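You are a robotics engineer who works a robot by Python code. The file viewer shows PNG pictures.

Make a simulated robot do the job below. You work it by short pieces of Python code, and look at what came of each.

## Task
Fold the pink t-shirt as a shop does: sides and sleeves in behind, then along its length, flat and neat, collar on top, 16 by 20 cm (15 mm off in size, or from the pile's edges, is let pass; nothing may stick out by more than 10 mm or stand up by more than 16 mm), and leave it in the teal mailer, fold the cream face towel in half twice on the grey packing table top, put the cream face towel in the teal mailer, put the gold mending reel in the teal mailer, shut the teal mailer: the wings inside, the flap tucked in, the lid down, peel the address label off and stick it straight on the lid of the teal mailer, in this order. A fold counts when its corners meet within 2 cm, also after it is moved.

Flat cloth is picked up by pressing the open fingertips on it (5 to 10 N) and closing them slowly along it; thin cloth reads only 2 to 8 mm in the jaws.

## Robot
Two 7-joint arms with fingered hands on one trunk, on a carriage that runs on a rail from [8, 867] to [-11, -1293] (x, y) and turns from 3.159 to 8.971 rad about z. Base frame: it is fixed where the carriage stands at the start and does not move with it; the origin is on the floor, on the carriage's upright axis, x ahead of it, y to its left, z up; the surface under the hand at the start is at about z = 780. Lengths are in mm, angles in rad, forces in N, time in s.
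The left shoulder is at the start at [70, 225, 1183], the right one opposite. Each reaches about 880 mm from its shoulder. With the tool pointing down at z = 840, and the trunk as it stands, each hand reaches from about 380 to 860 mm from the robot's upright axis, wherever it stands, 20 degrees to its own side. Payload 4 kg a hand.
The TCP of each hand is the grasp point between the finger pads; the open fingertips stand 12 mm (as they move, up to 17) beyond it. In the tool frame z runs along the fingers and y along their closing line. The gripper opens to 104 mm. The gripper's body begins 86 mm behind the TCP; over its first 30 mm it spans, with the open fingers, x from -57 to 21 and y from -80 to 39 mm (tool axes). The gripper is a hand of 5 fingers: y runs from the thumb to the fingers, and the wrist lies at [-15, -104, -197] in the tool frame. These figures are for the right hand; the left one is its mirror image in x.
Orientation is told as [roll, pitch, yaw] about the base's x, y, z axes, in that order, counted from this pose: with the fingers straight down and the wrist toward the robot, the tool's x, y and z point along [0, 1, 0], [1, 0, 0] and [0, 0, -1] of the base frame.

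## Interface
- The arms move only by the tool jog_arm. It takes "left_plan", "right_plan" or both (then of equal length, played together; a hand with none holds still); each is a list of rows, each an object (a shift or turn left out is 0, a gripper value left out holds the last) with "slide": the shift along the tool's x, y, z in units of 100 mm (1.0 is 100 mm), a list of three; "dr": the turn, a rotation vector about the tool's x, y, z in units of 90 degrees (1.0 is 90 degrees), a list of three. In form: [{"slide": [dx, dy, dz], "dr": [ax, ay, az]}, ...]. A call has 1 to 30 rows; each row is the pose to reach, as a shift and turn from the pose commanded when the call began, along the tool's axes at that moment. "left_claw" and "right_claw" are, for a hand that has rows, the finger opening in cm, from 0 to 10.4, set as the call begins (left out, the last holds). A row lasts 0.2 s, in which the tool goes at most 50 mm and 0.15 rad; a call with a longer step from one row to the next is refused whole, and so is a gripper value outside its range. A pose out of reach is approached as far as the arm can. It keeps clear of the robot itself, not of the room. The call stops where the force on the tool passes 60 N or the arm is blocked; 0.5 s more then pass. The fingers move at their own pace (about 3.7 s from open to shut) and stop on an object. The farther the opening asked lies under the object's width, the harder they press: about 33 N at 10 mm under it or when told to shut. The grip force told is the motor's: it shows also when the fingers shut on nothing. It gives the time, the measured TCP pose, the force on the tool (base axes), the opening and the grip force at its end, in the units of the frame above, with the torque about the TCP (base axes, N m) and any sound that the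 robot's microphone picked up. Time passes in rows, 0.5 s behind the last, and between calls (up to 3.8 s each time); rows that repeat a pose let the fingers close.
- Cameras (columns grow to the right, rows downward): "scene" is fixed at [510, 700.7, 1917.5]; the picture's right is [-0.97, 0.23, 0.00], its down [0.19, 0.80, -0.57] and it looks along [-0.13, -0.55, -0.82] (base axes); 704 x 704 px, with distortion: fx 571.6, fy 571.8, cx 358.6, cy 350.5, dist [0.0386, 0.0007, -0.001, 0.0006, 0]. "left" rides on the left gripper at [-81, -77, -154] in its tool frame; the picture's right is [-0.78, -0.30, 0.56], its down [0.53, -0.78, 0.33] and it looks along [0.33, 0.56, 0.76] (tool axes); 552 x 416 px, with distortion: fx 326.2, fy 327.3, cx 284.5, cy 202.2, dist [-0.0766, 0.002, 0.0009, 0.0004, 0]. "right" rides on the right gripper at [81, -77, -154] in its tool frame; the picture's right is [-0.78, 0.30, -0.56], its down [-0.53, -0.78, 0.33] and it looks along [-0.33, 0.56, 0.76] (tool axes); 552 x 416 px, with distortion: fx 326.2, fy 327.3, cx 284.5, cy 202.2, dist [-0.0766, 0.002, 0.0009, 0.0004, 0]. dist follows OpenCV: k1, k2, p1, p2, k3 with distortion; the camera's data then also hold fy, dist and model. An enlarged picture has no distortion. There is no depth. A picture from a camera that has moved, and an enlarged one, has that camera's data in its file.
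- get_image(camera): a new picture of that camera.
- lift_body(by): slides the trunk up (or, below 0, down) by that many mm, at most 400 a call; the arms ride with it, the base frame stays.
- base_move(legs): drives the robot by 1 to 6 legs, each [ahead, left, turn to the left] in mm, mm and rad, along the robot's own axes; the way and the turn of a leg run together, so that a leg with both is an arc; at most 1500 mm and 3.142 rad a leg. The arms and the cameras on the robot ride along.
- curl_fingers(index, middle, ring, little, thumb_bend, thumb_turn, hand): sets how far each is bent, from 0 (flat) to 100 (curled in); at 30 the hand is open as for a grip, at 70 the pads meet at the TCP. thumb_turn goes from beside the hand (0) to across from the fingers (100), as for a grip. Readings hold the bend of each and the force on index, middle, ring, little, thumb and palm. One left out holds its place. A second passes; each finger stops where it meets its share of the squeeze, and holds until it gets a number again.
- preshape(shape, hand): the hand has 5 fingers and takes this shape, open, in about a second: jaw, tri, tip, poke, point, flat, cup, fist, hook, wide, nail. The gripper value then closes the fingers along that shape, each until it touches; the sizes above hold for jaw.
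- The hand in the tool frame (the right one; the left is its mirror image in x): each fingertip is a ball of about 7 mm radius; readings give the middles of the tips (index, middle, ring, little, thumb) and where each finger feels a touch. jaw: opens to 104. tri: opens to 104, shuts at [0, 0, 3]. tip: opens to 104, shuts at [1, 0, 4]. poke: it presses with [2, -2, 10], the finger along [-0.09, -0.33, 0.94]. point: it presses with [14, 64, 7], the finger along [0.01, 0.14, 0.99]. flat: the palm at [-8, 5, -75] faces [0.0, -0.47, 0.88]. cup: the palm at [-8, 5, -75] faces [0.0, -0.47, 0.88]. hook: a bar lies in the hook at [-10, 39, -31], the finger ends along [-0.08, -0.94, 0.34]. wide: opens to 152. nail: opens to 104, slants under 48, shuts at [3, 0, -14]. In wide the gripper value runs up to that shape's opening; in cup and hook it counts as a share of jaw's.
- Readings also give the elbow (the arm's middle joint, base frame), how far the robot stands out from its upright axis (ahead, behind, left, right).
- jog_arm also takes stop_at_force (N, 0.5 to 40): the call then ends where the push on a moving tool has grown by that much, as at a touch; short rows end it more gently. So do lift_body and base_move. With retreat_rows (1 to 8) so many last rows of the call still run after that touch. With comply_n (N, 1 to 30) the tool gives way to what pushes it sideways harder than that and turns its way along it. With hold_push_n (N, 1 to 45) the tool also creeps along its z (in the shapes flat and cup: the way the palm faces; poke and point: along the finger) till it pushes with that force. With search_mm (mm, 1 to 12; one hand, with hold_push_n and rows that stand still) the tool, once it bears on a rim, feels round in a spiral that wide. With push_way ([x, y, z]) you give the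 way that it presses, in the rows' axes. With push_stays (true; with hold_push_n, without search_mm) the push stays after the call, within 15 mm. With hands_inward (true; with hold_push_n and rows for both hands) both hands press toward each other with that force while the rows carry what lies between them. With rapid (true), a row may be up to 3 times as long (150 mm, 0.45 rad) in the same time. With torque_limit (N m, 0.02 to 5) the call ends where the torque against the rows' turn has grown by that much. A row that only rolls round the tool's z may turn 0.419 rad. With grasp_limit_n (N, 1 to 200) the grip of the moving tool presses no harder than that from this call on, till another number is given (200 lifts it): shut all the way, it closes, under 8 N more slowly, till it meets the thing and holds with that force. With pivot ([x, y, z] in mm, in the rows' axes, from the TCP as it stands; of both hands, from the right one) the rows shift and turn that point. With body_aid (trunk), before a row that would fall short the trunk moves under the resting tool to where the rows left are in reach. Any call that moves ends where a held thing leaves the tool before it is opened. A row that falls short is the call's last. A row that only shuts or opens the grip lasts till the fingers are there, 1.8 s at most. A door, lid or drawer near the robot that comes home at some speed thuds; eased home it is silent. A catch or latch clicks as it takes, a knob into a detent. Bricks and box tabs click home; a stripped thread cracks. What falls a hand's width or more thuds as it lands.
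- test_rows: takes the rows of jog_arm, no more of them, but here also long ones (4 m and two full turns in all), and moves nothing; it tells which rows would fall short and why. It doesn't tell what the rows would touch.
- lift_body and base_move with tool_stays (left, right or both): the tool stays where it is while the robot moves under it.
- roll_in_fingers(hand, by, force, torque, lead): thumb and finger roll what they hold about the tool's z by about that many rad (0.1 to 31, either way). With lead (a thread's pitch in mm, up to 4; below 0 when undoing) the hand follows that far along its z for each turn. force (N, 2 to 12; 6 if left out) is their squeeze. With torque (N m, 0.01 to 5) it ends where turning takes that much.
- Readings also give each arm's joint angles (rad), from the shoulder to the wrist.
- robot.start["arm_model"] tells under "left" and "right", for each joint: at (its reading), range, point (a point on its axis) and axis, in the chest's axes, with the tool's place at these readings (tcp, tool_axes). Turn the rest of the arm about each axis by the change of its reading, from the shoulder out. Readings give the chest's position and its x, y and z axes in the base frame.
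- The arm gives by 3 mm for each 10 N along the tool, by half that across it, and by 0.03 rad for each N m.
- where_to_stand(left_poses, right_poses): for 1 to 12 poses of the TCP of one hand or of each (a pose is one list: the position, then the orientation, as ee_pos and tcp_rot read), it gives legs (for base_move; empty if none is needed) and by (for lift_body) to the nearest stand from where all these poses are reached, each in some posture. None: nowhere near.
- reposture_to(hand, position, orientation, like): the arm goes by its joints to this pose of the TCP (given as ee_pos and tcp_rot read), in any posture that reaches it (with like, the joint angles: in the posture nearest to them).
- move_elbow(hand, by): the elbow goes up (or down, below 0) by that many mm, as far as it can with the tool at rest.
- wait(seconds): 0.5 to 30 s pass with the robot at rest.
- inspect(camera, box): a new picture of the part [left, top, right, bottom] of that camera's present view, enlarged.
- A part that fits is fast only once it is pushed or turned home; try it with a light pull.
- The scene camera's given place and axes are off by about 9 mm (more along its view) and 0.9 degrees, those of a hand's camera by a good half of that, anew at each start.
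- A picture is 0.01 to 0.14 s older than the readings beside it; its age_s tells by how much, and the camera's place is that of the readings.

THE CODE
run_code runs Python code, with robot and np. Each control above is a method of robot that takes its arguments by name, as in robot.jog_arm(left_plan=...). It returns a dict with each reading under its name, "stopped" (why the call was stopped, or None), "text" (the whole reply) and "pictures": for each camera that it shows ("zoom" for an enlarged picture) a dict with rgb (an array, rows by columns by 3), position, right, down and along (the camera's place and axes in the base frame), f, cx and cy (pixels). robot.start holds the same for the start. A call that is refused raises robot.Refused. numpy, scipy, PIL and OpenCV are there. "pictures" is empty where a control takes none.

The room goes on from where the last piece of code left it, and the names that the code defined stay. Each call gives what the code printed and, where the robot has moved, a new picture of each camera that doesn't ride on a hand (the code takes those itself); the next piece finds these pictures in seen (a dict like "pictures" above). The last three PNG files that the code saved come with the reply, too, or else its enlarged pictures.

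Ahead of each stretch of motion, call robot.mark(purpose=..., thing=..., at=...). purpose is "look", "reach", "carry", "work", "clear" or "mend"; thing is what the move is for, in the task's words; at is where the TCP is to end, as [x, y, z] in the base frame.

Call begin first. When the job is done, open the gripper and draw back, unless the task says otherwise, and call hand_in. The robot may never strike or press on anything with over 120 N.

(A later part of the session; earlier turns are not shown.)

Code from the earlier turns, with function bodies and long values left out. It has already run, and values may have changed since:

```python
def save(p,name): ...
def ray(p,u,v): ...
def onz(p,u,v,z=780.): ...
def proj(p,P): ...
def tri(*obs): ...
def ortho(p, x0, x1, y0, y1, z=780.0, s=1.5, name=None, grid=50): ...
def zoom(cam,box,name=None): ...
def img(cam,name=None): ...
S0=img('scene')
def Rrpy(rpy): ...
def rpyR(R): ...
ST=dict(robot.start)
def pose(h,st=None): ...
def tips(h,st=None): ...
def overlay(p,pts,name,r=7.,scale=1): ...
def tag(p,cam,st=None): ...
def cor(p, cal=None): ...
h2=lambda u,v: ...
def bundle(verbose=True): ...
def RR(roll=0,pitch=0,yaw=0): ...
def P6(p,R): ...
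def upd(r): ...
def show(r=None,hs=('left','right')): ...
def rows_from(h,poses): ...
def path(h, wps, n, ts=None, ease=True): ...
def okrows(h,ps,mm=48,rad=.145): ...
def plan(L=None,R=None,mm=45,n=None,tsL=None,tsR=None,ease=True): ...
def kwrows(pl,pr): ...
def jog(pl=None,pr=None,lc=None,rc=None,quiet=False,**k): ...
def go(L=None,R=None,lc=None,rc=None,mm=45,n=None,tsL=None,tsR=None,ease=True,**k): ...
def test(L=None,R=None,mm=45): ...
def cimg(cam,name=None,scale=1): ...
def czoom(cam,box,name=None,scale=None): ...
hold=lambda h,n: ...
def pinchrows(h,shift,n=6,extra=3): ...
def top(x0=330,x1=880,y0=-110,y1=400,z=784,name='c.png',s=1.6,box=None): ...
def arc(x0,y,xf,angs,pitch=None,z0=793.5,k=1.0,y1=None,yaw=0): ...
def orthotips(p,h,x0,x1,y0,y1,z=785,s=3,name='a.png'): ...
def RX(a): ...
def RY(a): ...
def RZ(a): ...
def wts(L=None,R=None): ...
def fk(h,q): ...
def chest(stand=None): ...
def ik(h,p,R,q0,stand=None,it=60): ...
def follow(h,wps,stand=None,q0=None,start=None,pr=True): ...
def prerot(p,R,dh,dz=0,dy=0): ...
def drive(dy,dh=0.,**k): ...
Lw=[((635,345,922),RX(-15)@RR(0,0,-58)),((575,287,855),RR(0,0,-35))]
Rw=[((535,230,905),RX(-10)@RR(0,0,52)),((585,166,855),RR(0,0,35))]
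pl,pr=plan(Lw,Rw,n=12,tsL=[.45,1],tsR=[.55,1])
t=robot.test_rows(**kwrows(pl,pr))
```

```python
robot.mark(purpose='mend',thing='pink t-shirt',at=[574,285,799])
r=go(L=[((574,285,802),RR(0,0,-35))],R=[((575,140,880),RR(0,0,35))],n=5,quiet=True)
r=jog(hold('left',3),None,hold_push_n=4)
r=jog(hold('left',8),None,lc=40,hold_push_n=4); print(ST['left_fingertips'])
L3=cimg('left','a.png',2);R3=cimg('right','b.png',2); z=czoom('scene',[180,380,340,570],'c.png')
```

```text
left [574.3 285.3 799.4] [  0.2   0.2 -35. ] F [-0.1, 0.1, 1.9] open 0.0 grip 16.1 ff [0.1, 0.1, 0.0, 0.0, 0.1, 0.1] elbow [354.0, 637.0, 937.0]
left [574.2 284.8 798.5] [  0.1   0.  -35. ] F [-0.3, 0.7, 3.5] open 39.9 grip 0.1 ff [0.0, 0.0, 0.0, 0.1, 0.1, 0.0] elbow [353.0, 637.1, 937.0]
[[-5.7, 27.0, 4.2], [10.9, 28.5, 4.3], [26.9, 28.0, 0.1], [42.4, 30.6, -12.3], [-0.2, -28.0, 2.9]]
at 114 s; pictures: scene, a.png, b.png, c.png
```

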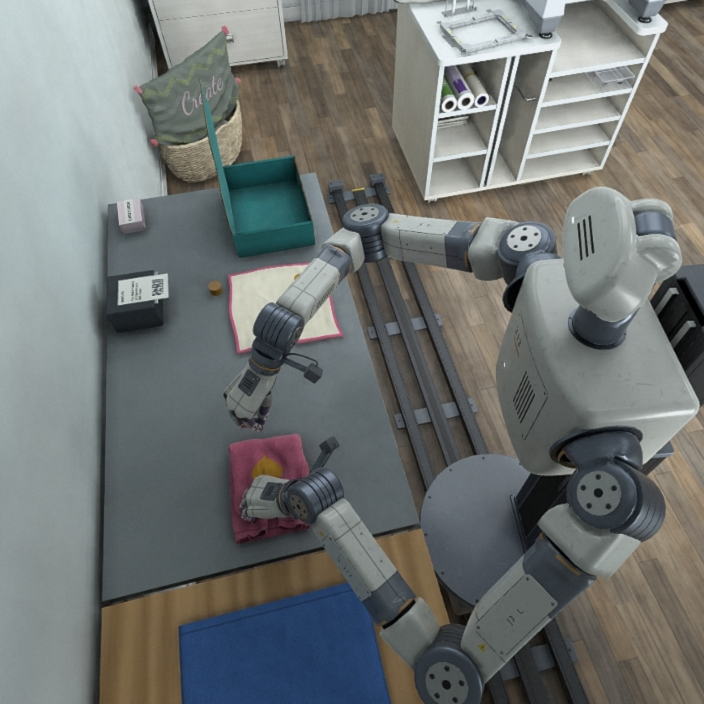

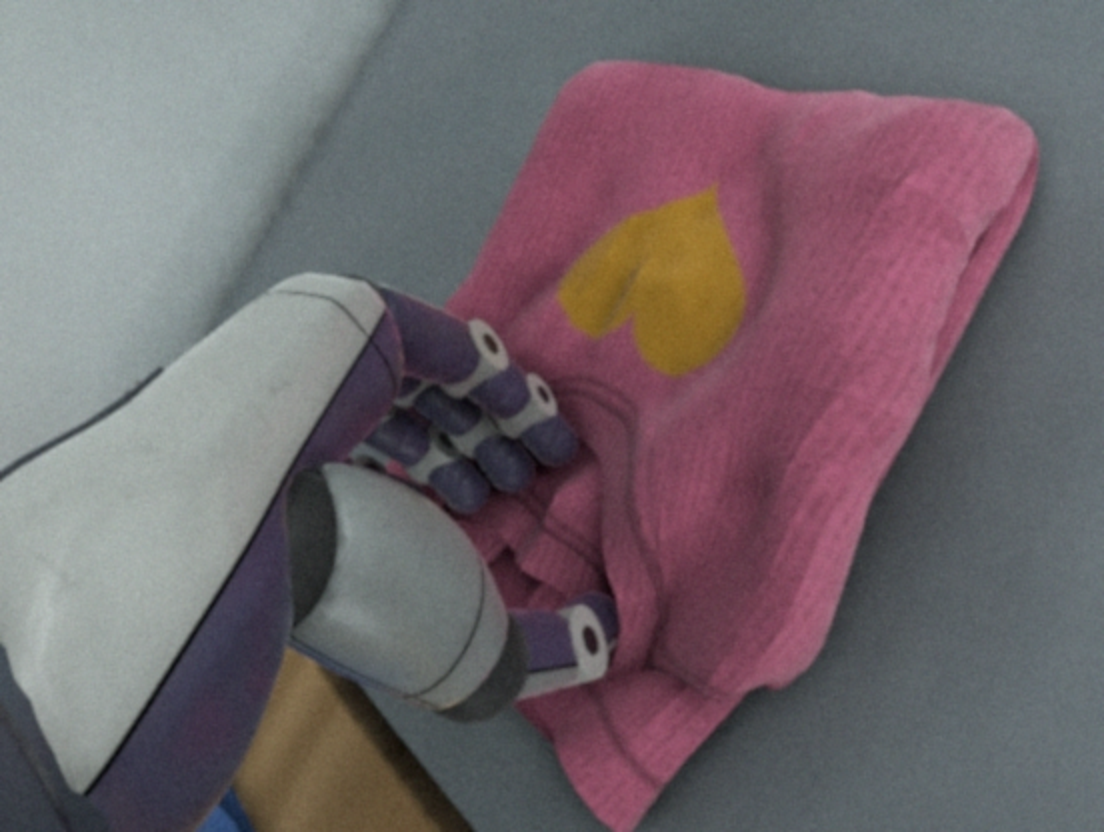

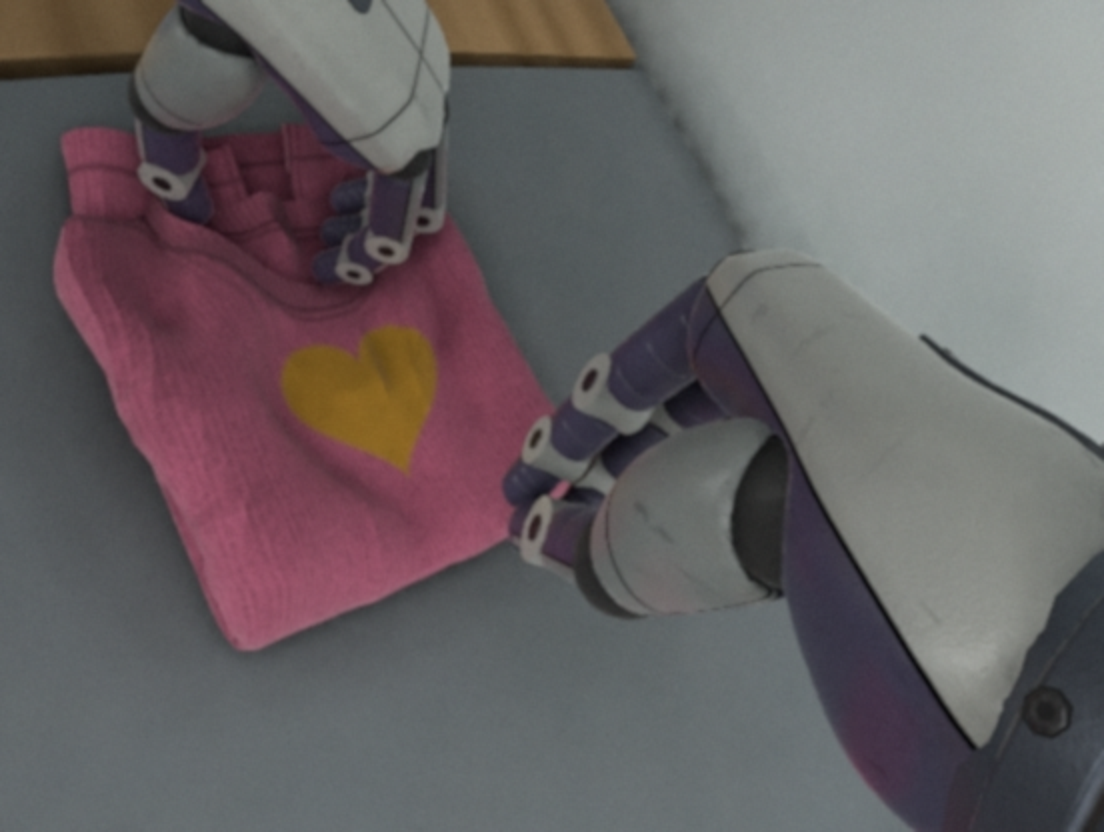

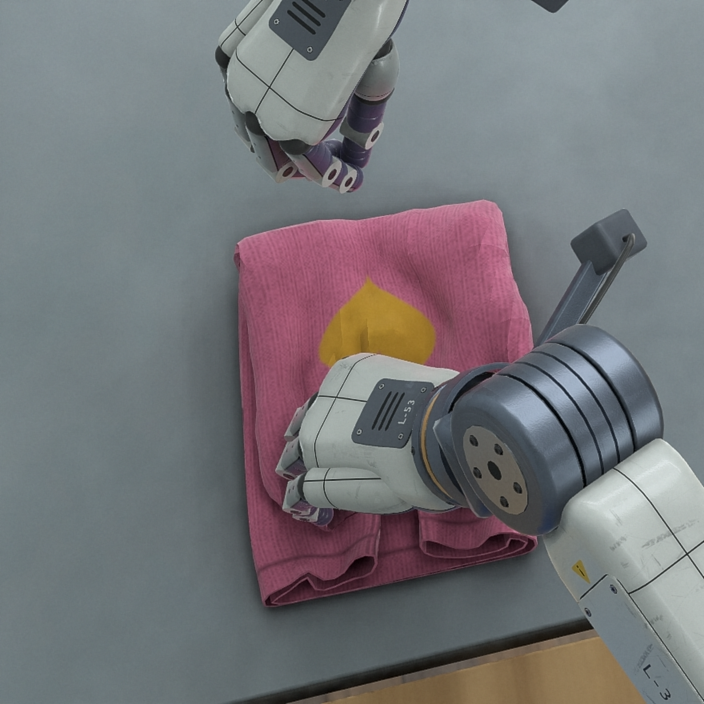

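```python
robot.mark(purpose='clear',thing='pink t-shirt',at=[560,270,915])
r=go(L=[((574,285,835),RR(0,0,-35)),((560,270,915),RR(0,0,-45))],R=[((560,110,890),RR(0,0,35)),((520,40,915),RR(0,0,35))],n=8,tsL=[.4,1],tsR=[.4,1],rc=30)
L3=cimg('left');R3=cimg('right')
orthotips(L3,[],470,700,110,370,z=805,name='a.png',s=3);orthotips(R3,[],470,700,110,370,z=805,name='b.png',s=3)
p,im=top(470,700,110,370,z=805,name='c.png',s=3)
```

```text
left [560.3 270.3 912.3] [  0.    0.  -45.1] F [-0.1, 0.2, -0.1] open 39.9 grip 0.1 ff [0.0, 0.0, 0.0, 0.0, 0.1, 0.0] elbow [388.0, 628.0, 982.0]
right [520.2  40.4 914.7] [ 0.1 -0.3 34.9] F [-0.1, 0.1, -0.1] open 29.4 grip 0.1 ff [0.0, 0.0, 0.1, 0.0, 0.0, 0.0] elbow [194.0, -229.0, 1065.0]
at 116 s; pictures: scene, a.png, b.png, c.png
```

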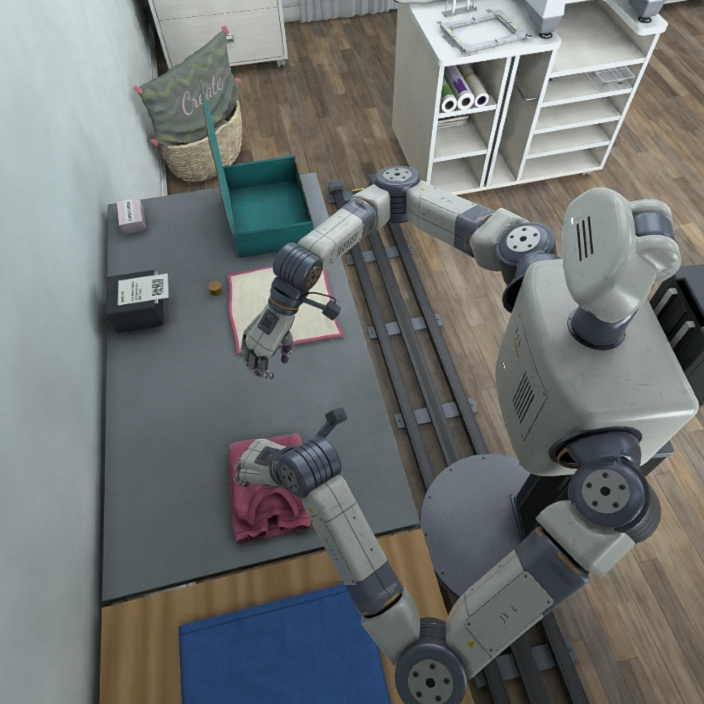

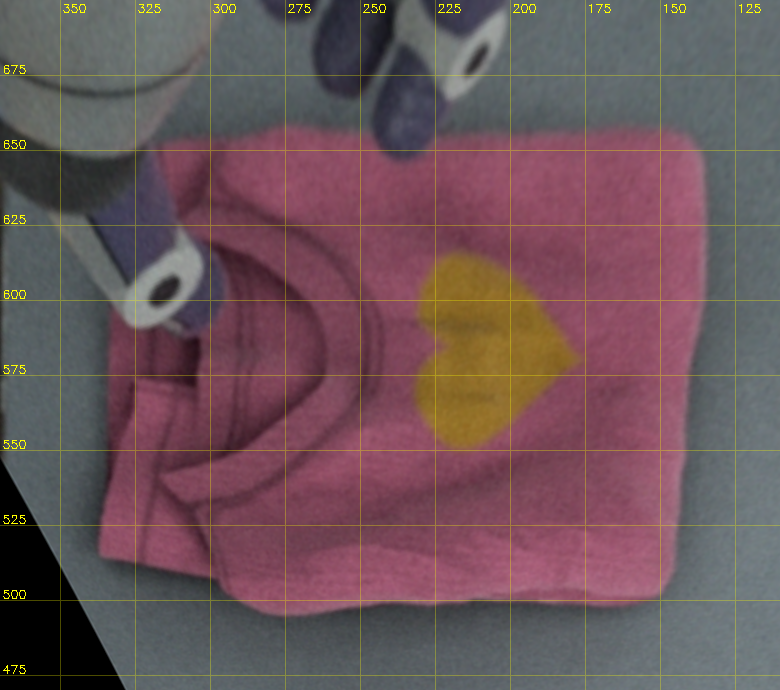

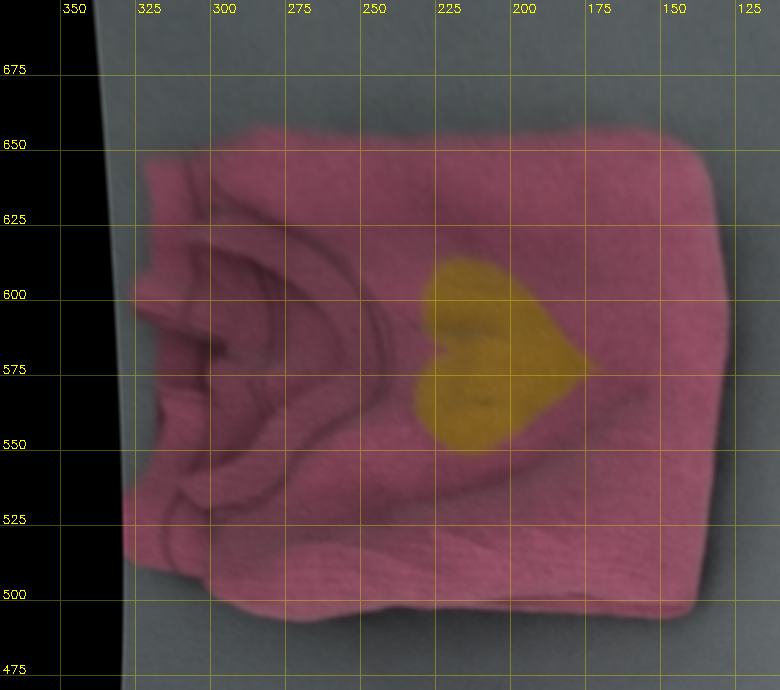

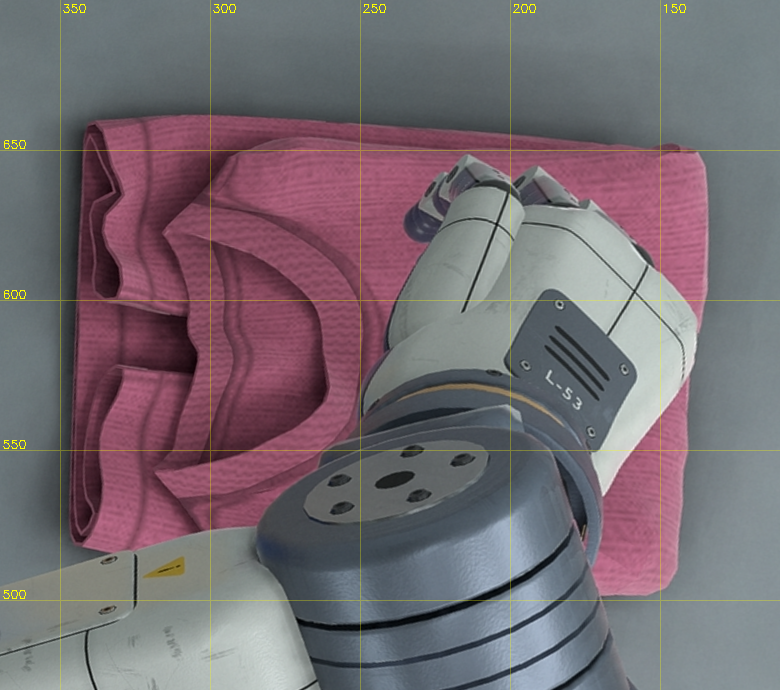

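```python
def LR(lean,yaw=-94): return RX(lean)@RR(0,0,yaw)
print(ST['chest position'])
for st in [(60,0.,1133),(40,-0.139,1133),(0,-0.139,1133)]:
    print(st); o=follow('left',[((578,165,860),LR(10)),((578,165,800),LR(10)),((560,190,880),LR(35))],st)
    o2=follow('left',[((470,190,1060),LR(50,-90))],(st[0],st[1],1333),q0=o[-1][0])
    d=-700
    o3=follow('left',[((462,-480,965),LR(45,-90)),((462,-560,880),LR(25,-90)),((462,-597,802),LR(10,-90))],(st[0]+d,st[1],1240),q0=o2[-1][0])
```

```text
[3.4, 299.5, 1132.9]
(60, 0.0, 1133)
left [578 165 860] err 0.0 q [1.13, 0.49, -1.03, 1.37, 1.49, -1.5, -0.88] elb [ 354.  428. 1011.] wr [ 600.  232. 1072.]
left [578 165 800] err 0.0 q [1.06, 0.48, -1.09, 1.32, 1.47, -1.4, -0.95] elb [346. 426. 991.] wr [ 600.  232. 1012.]
left [560 190 880] err 0.0 q [1.33, 0.42, -1.29, 1.42, 1.38, -1.7, -0.68] elb [ 380.  407. 1062.] wr [ 582.  161. 1101.]
left [ 470  190 1060] err 0.0 q [1.39, 0.43, -1.54, 1.74, 1.34, -1.77, -0.27] elb [ 382.  410. 1276.] wr [ 485.  106. 1267.]
left [ 462 -480  965] err 0.0 q [1.45, 0.57, -1.6, 1.82, 1.4, -1.64, -0.32] elb [ 359. -249. 1202.] wr [ 477. -546. 1178.]
left [ 462 -560  880] err 0.0 q [1.25, 0.54, -1.57, 1.75, 1.35, -1.26, -0.36] elb [ 351. -257. 1145.] wr [ 477. -549. 1103.]
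left [ 462 -597  802] err 0.0 q [1.04, 0.54, -1.53, 1.62, 1.35, -0.95, -0.55] elb [ 325. -256. 1089.] wr [ 477. -528. 1014.]
(40, -0.139, 1133)
left [578 165 860] err 0.0 q [1.04, 0.74, -0.94, 1.53, 1.53, -1.49, -0.85] elb [ 361.  436. 1010.] wr [ 600.  232. 1072.]
left [578 165 800] err 0.0 q [0.97, 0.73, -1.0, 1.48, 1.5, -1.38, -0.92] elb [352. 434. 992.] wr [ 600.  232. 1012.]
left [560 190 880] err 0.0 q [1.25, 0.68, -1.2, 1.59, 1.38, -1.73, -0.64] elb [ 390.  414. 1053.] wr [ 582.  161. 1101.]
left [ 470  190 1060] err 0.0 q [1.32, 0.68, -1.46, 1.9, 1.32, -1.81, -0.23] elb [ 394.  413. 1266.] wr [ 485.  106. 1267.]
left [ 462 -480  965] err 0.0 q [1.38, 0.83, -1.53, 1.97, 1.38, -1.66, -0.29] elb [ 365. -245. 1195.] wr [ 477. -546. 1178.]
left [ 462 -560  880] err 0.0 q [1.19, 0.79, -1.52, 1.89, 1.32, -1.25, -0.33] elb [ 359. -254. 1148.] wr [ 477. -549. 1103.]
left [ 462 -597  802] err 0.0 q [0.99, 0.78, -1.49, 1.76, 1.33, -0.9, -0.52] elb [ 337. -253. 1101.] wr [ 477. -528. 1014.]
(0, -0.139, 1133)
left [578 165 860] err 0.0 q [1.02, 0.82, -0.91, 1.53, 1.57, -1.5, -0.92] elb [ 345.  418. 1015.] wr [ 600.  232. 1072.]
left [578 165 800] err 0.0 q [0.94, 0.81, -0.97, 1.48, 1.54, -1.39, -0.99] elb [338. 416. 997.] wr [ 600.  232. 1012.]
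left [560 190 880] err 0.0 q [1.23, 0.77, -1.17, 1.61, 1.38, -1.73, -0.7] elb [ 374.  400. 1054.] wr [ 582.  161. 1101.]
left [ 470  190 1060] err 0.0 q [1.28, 0.8, -1.42, 1.95, 1.3, -1.81, -0.31] elb [ 373.  406. 1264.] wr [ 485.  106. 1267.]
left [ 462 -480  965] err 0.0 q [1.34, 0.94, -1.48, 1.99, 1.36, -1.67, -0.38] elb [ 340. -256. 1193.] wr [ 477. -546. 1178.]
left [ 462 -560  880] err 0.0 q [1.16, 0.9, -1.48, 1.92, 1.33, -1.25, -0.42] elb [ 336. -265. 1150.] wr [ 477. -549. 1103.]
left [ 462 -597  802] err 0.0 q [0.95, 0.88, -1.46, 1.78, 1.38, -0.9, -0.62] elb [ 317. -266. 1108.] wr [ 477. -528. 1014.]
at 116 s; pictures: none, as the robot has not moved
```

```python
cs=cor(S0); print('basket',onz(cs,235,165,0),onz(cs,190,181,0),'cart',onz(cs,430,200,0),onz(cs,395,160,0))
robot.mark(purpose='reach',thing='pink t-shirt',at=[578,167,860])
r=drive(-240,tool_stays='left')
Lw=[((578,167,860),LR(10))]; Rw=[((430,-85,930),RR(0,0,65))]
t=test(Lw,Rw)
if 'every row' in t['text']:
    r=go(Lw,Rw,lc=78)
    r=upd(robot.curl_fingers(hand='left',thumb_bend=69)); print(ST['left_fingertips'],ST['left_bend']); print(tips('left'))
    L3=cimg('left','b.png',2);R3=cimg('right','c.png',2)
    orthotips(L3,['left'],470,700,80,340,z=800,name='a.png',s=3)
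```

```text
basket [  543.3 -1817.2     0. ] [  775.8 -1748.3     0. ] cart [ -342.  -1326.4     0. ] [ -259.3 -1656.2     0. ]
left [560.1 273.7 912.5] [  0.   -0.1 -45. ] F [-0.2, 0.0, -0.1] open 39.9 grip 0.0 ff [0.0, 0.1, 0.0, 0.0, 0.1, 0.1] elbow [259.0, 561.0, 1037.0]
right [ 517.2 -196.5  914.7] [ 0.1 -0.2 34.9] F [0.2, 0.0, 0.0] open 29.4 grip 0.1 ff [0.1, 0.1, 0.1, 0.1, 0.0, 0.0] elbow [191.0, -466.0, 1064.0]
[0.3, 62.6, 1132.4] [-1.0, 60.2, -0.149]
8 every row is in reach
left fingertips at the last pose, as now bent (base frame): [[570.0, 141.0, 851.0], [587.0, 139.0, 851.0], [603.0, 138.0, 855.0], [618.0, 132.0, 866.0], [580.0, 195.0, 862.0]]
right fingertips at the last pose, as now bent (base frame): [[434.0, -63.0, 926.0], [449.0, -70.0, 926.0], [463.0, -77.0, 930.0], [478.0, -80.0, 942.0], [420.0, -106.0, 927.0]]
left [577.7 166.5 860. ] [ -0.4  10.1 -93.9] F [0.1, 0.3, 0.0] open 77.7 grip 0.1 ff [0.0, 0.1, 0.0, 0.0, 0.0, 0.0] elbow [367.0, 441.0, 998.0]
right [429.2 -85.5 930.1] [-0.3  0.  65.2] F [0.0, 0.0, -0.1] open 29.4 grip 0.1 ff [0.1, 0.1, 0.0, 0.0, 0.1, 0.0] elbow [223.0, -445.0, 1056.0]
[[-6.3, 45.3, 3.7], [11.6, 45.6, 3.6], [27.8, 46.0, -0.7], [42.0, 46.8, -13.7], [-4.5, -9.4, 3.1]] [40.0, 40.0, 40.0, 40.0, 71.0, 99.0]
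[[568.7 123.3 848.7]
 [586.5 121.8 848.6]
 [602.6 119.6 852.6]
 [616.7 115.6 865.2]
 [574.  176.8 858.8]]
at 125 s; pictures: scene, b.png, c.png, a.png
```

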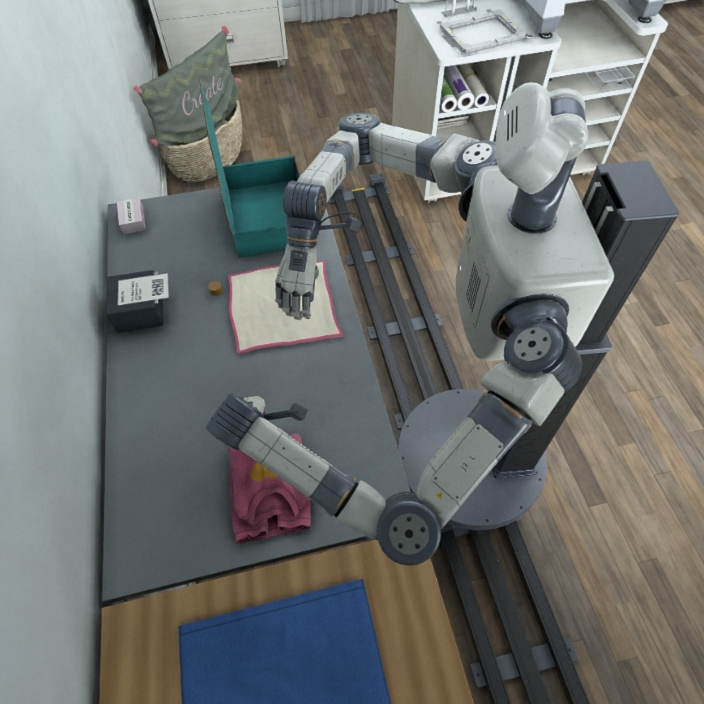

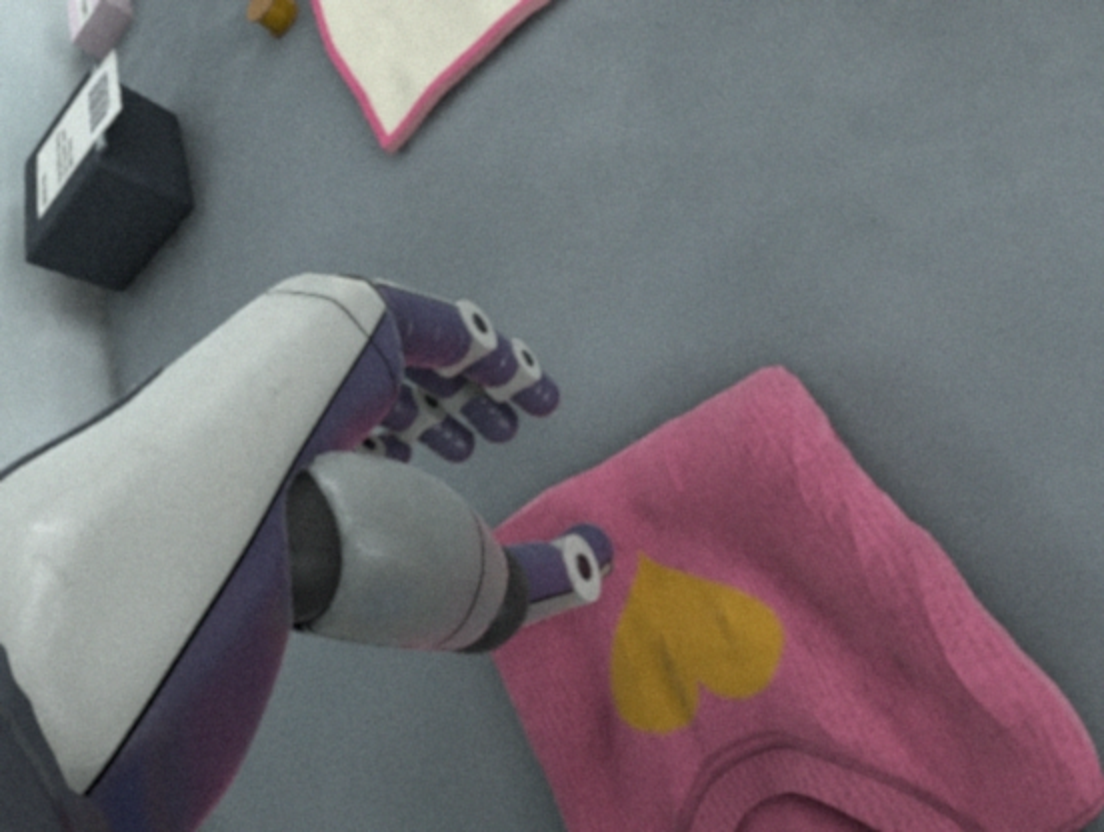

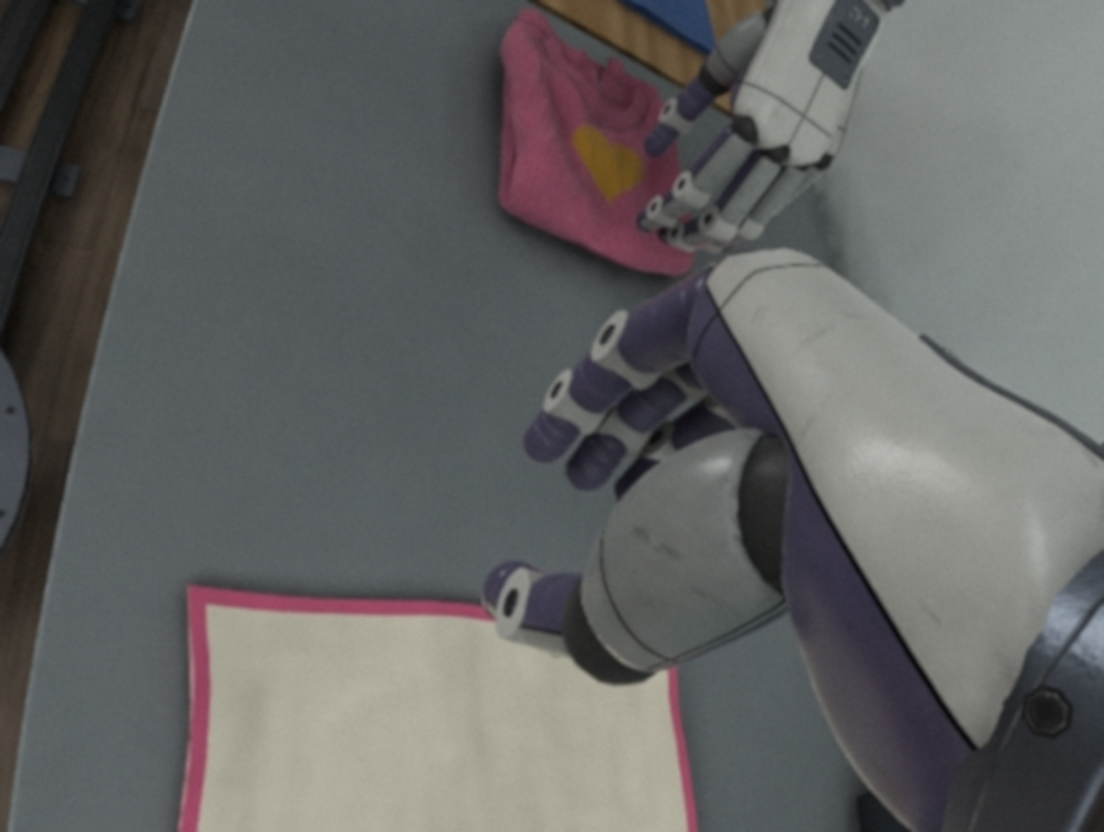

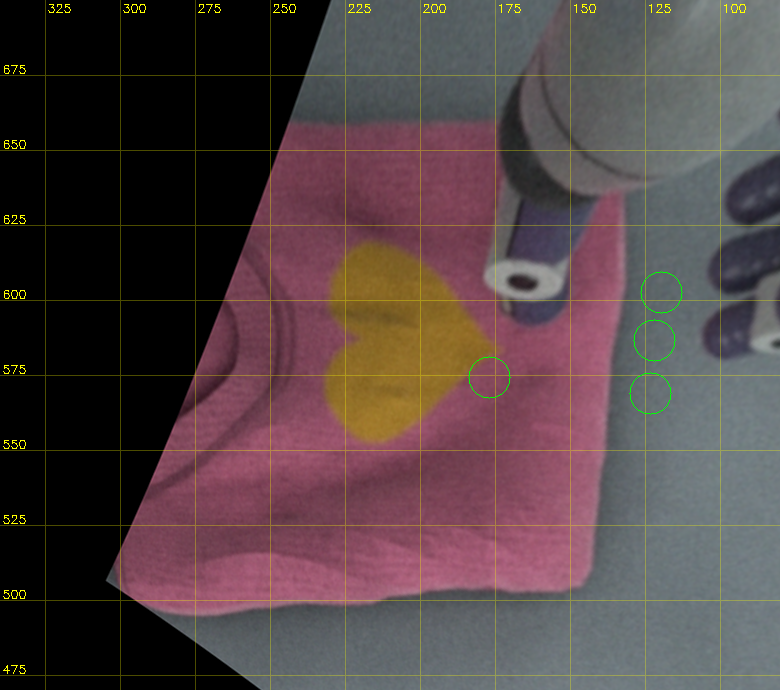

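```python
def down(h): 
    p,R=pose(h); return [float(v) for v in R.T@np.array([0,0,-1.])]
robot.mark(purpose='reach',thing='pink t-shirt',at=[579,165,800])
r=go(L=[((579,165,804),LR(10))],mm=14,quiet=True)
r=jog(hold('left',5),None,hold_push_n=6,push_way=down('left')); print(ST['left_torque']); print(tips('left'))
L3=czoom('left',[180,150,440,380],'b.png');R3=czoom('right',[230,0,410,150],'c.png')
```

```text
left [578.5 164.1 799.9] [ -0.9   9.5 -94.4] F [0.0, 1.3, 5.2] open 39.3 grip 2.2 ff [0.7, 3.6, 0.0, 0.0, 0.1, 0.0] elbow [357.0, 436.0, 974.0]
[-0.2, 0.0, 0.0]
[[568.6 121.1 788.5]
 [586.1 120.3 787.7]
 [602.7 116.7 792.6]
 [616.9 112.7 805. ]
 [574.7 174.2 798.5]]
at 128 s; pictures: scene, b.png, c.png
```

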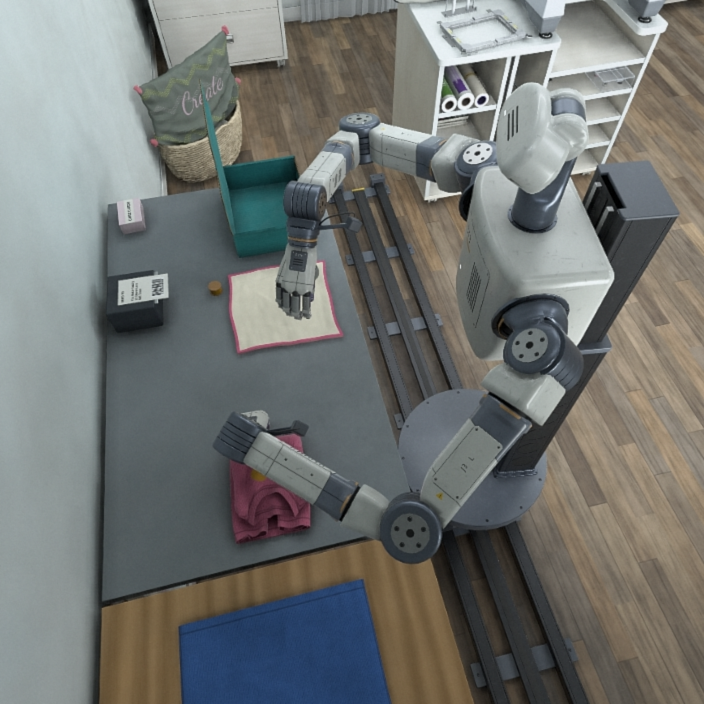

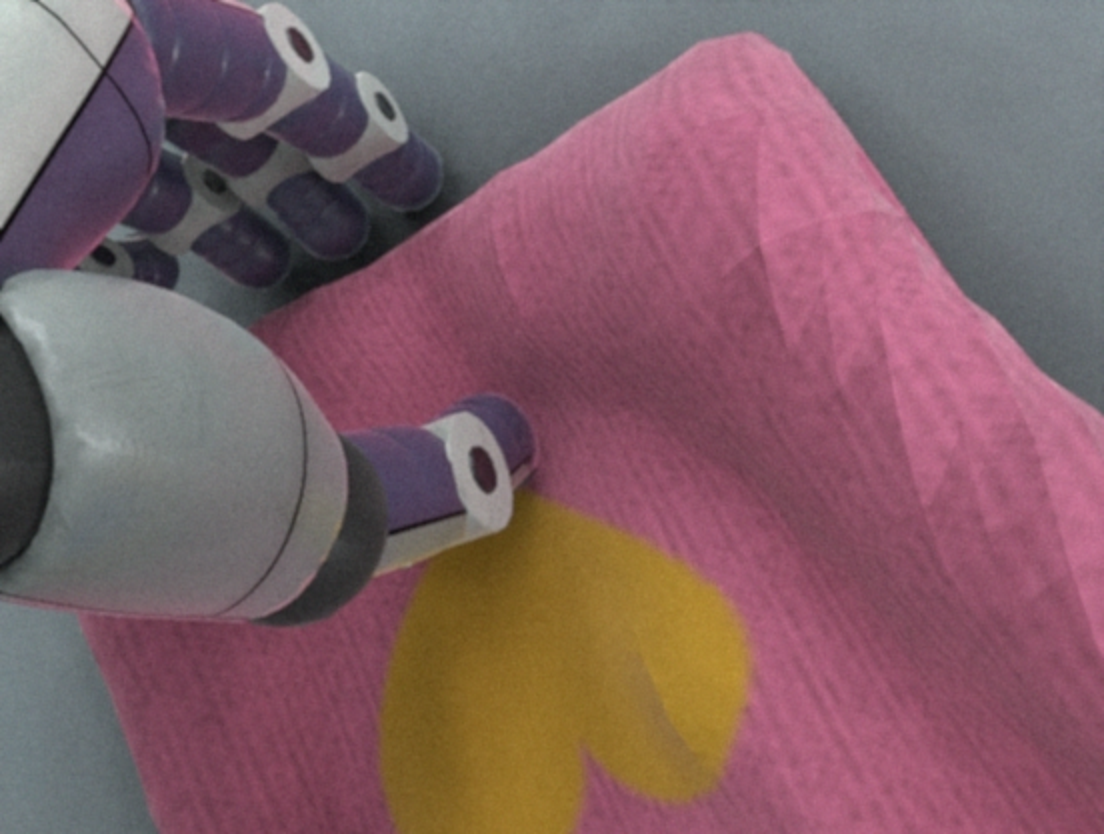

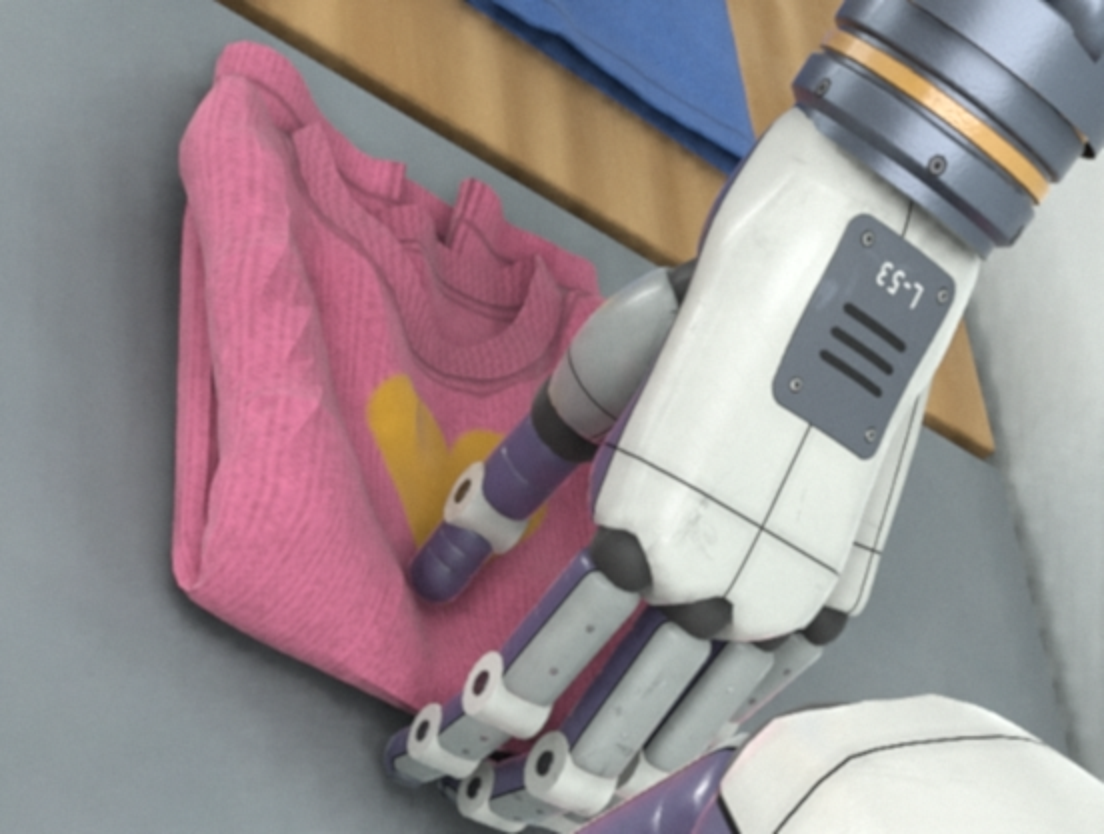

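```python
robot.mark(purpose='work',thing='pink t-shirt',at=[579,164,797])
r=go(L=[((578.5,164,797),LR(7.5))],n=2); print(tips('left'))
r=upd(robot.curl_fingers(hand='left',index=58,middle=58,ring=58,little=58)); show(r,['left']); print(tips('left'))
L3=czoom('left',[180,150,440,380],'b.png');R3=czoom('right',[230,0,410,150],'c.png')
```

```text
left [578.6 164.4 798.2] [ -0.6   7.5 -94.3] F [-0.8, 1.8, 7.0] open 39.5 grip 2.7 ff [1.0, 3.5, 0.1, 0.0, 0.0, 0.0] elbow [353.0, 439.0, 971.0]
[[568.8 121.  788.3]
 [586.3 120.2 787.6]
 [602.9 116.8 792.6]
 [617.  113.2 805.3]
 [574.8 174.4 796.4]]
left [578.3 162.7 798.2] [ -0.7   7.3 -94.2] F [-0.2, -1.2, 6.9] open 34.1 grip 2.1 ff [5.0, 0.0, 0.1, 0.0, 0.1, 0.0] elbow [353.0, 439.0, 971.0]
[[569.3 125.2 788.5]
 [586.9 125.6 789.5]
 [604.1 136.4 795. ]
 [620.2 122.1 804.2]
 [574.7 172.1 795.9]]
at 130 s; pictures: scene, b.png, c.png
```

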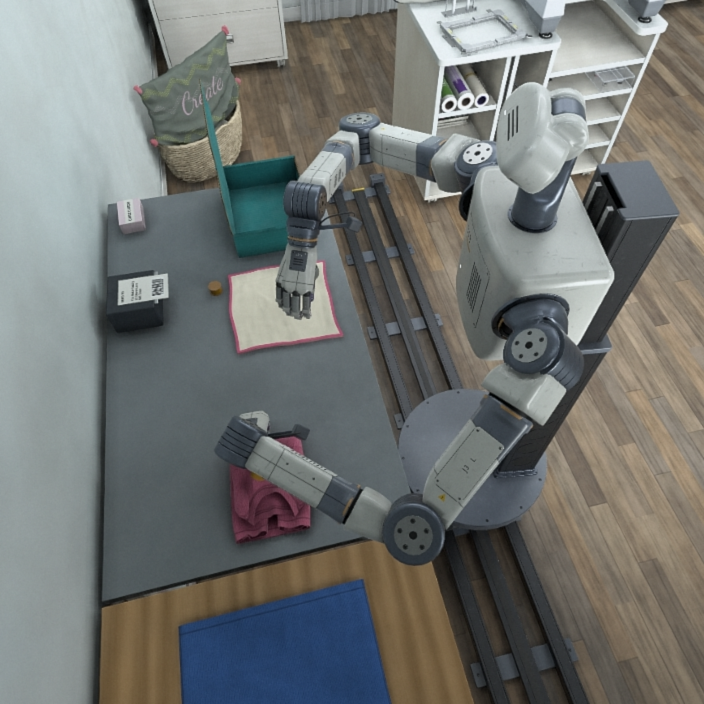

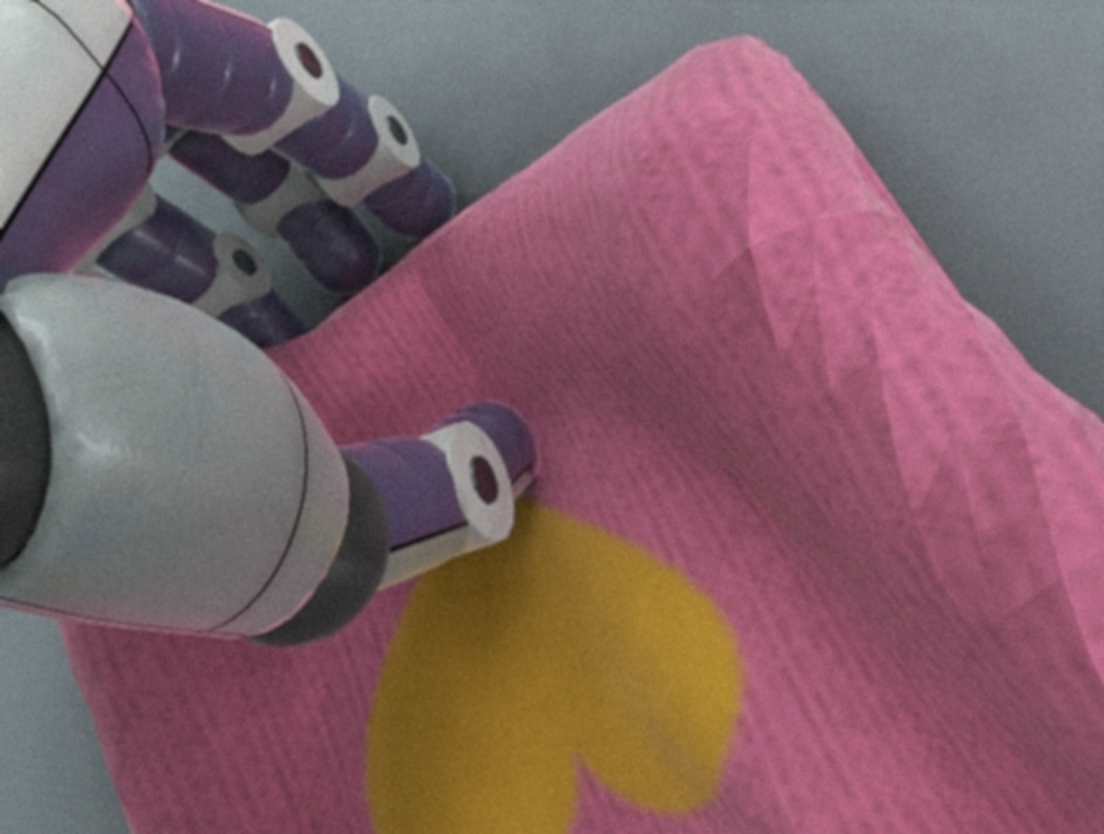

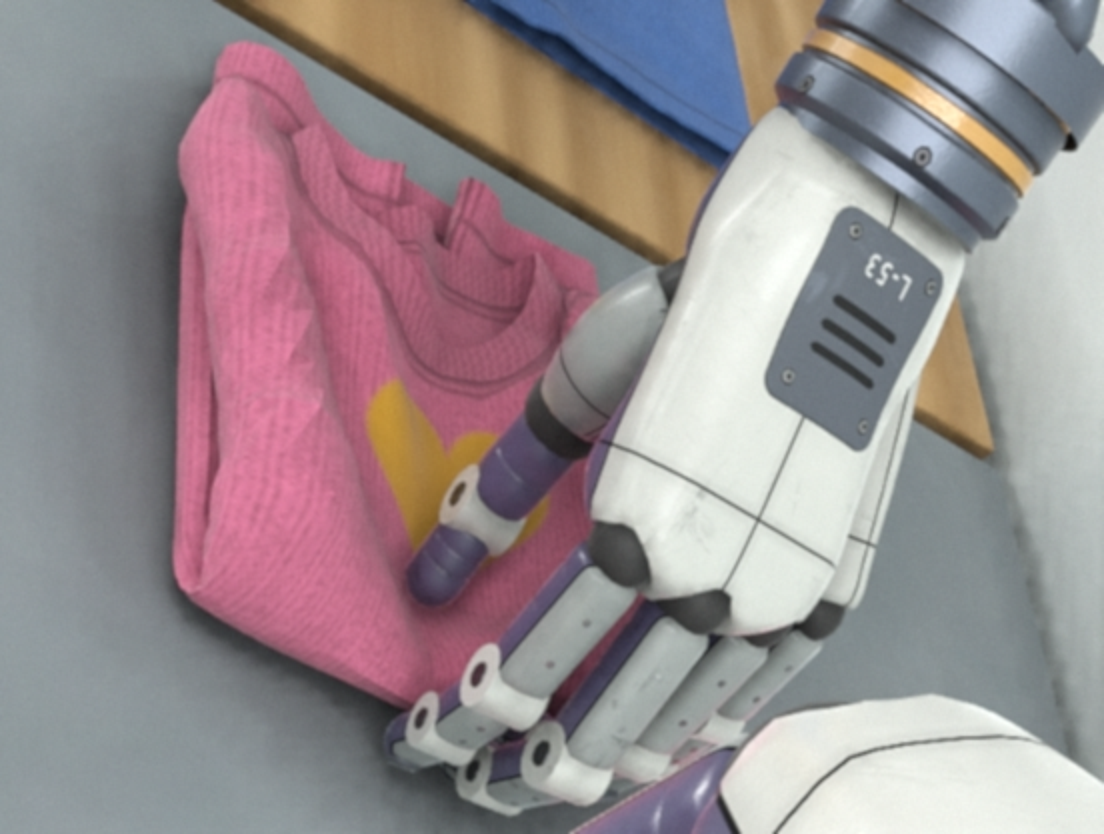

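```python
r=go(L=[((578.3,163,797.6),LR(5))],n=2,grasp_limit_n=24); print(tips('left'))
r=upd(robot.curl_fingers(hand='left',index=66,middle=66,ring=64,little=58)); show(r,['left']); print(tips('left'),ST['left_bend'])
L3=czoom('left',[180,150,440,380],'b.png');R3=czoom('right',[230,0,410,150],'c.png')
```

```text
left [578.1 164.2 797. ] [ -0.1   5.3 -93.7] F [0.4, 0.7, 6.5] open 30.2 grip 0.4 ff [0.3, 0.0, 0.0, 0.1, 0.0, 0.0] elbow [347.0, 444.0, 968.0]
[[569.4 129.8 788.5]
 [587.  126.9 789.6]
 [604.2 138.  794.9]
 [618.9 133.2 806.8]
 [574.  173.6 794.6]]
left [578.1 163.8 796.9] [  0.    5.4 -93.7] F [0.1, -0.4, 6.3] open 8.0 grip 0.0 ff [0.0, 0.1, 0.1, 0.0, 0.0, 0.1] elbow [348.0, 444.0, 968.0]
[[572.2 151.8 791.9]
 [588.5 152.3 790.1]
 [604.8 146.2 794.1]
 [618.4 134.3 806.5]
 [574.7 174.1 794.7]] [65.0, 65.0, 63.0, 57.0, 68.0, 100.0]
at 132 s; pictures: scene, b.png, c.png
```

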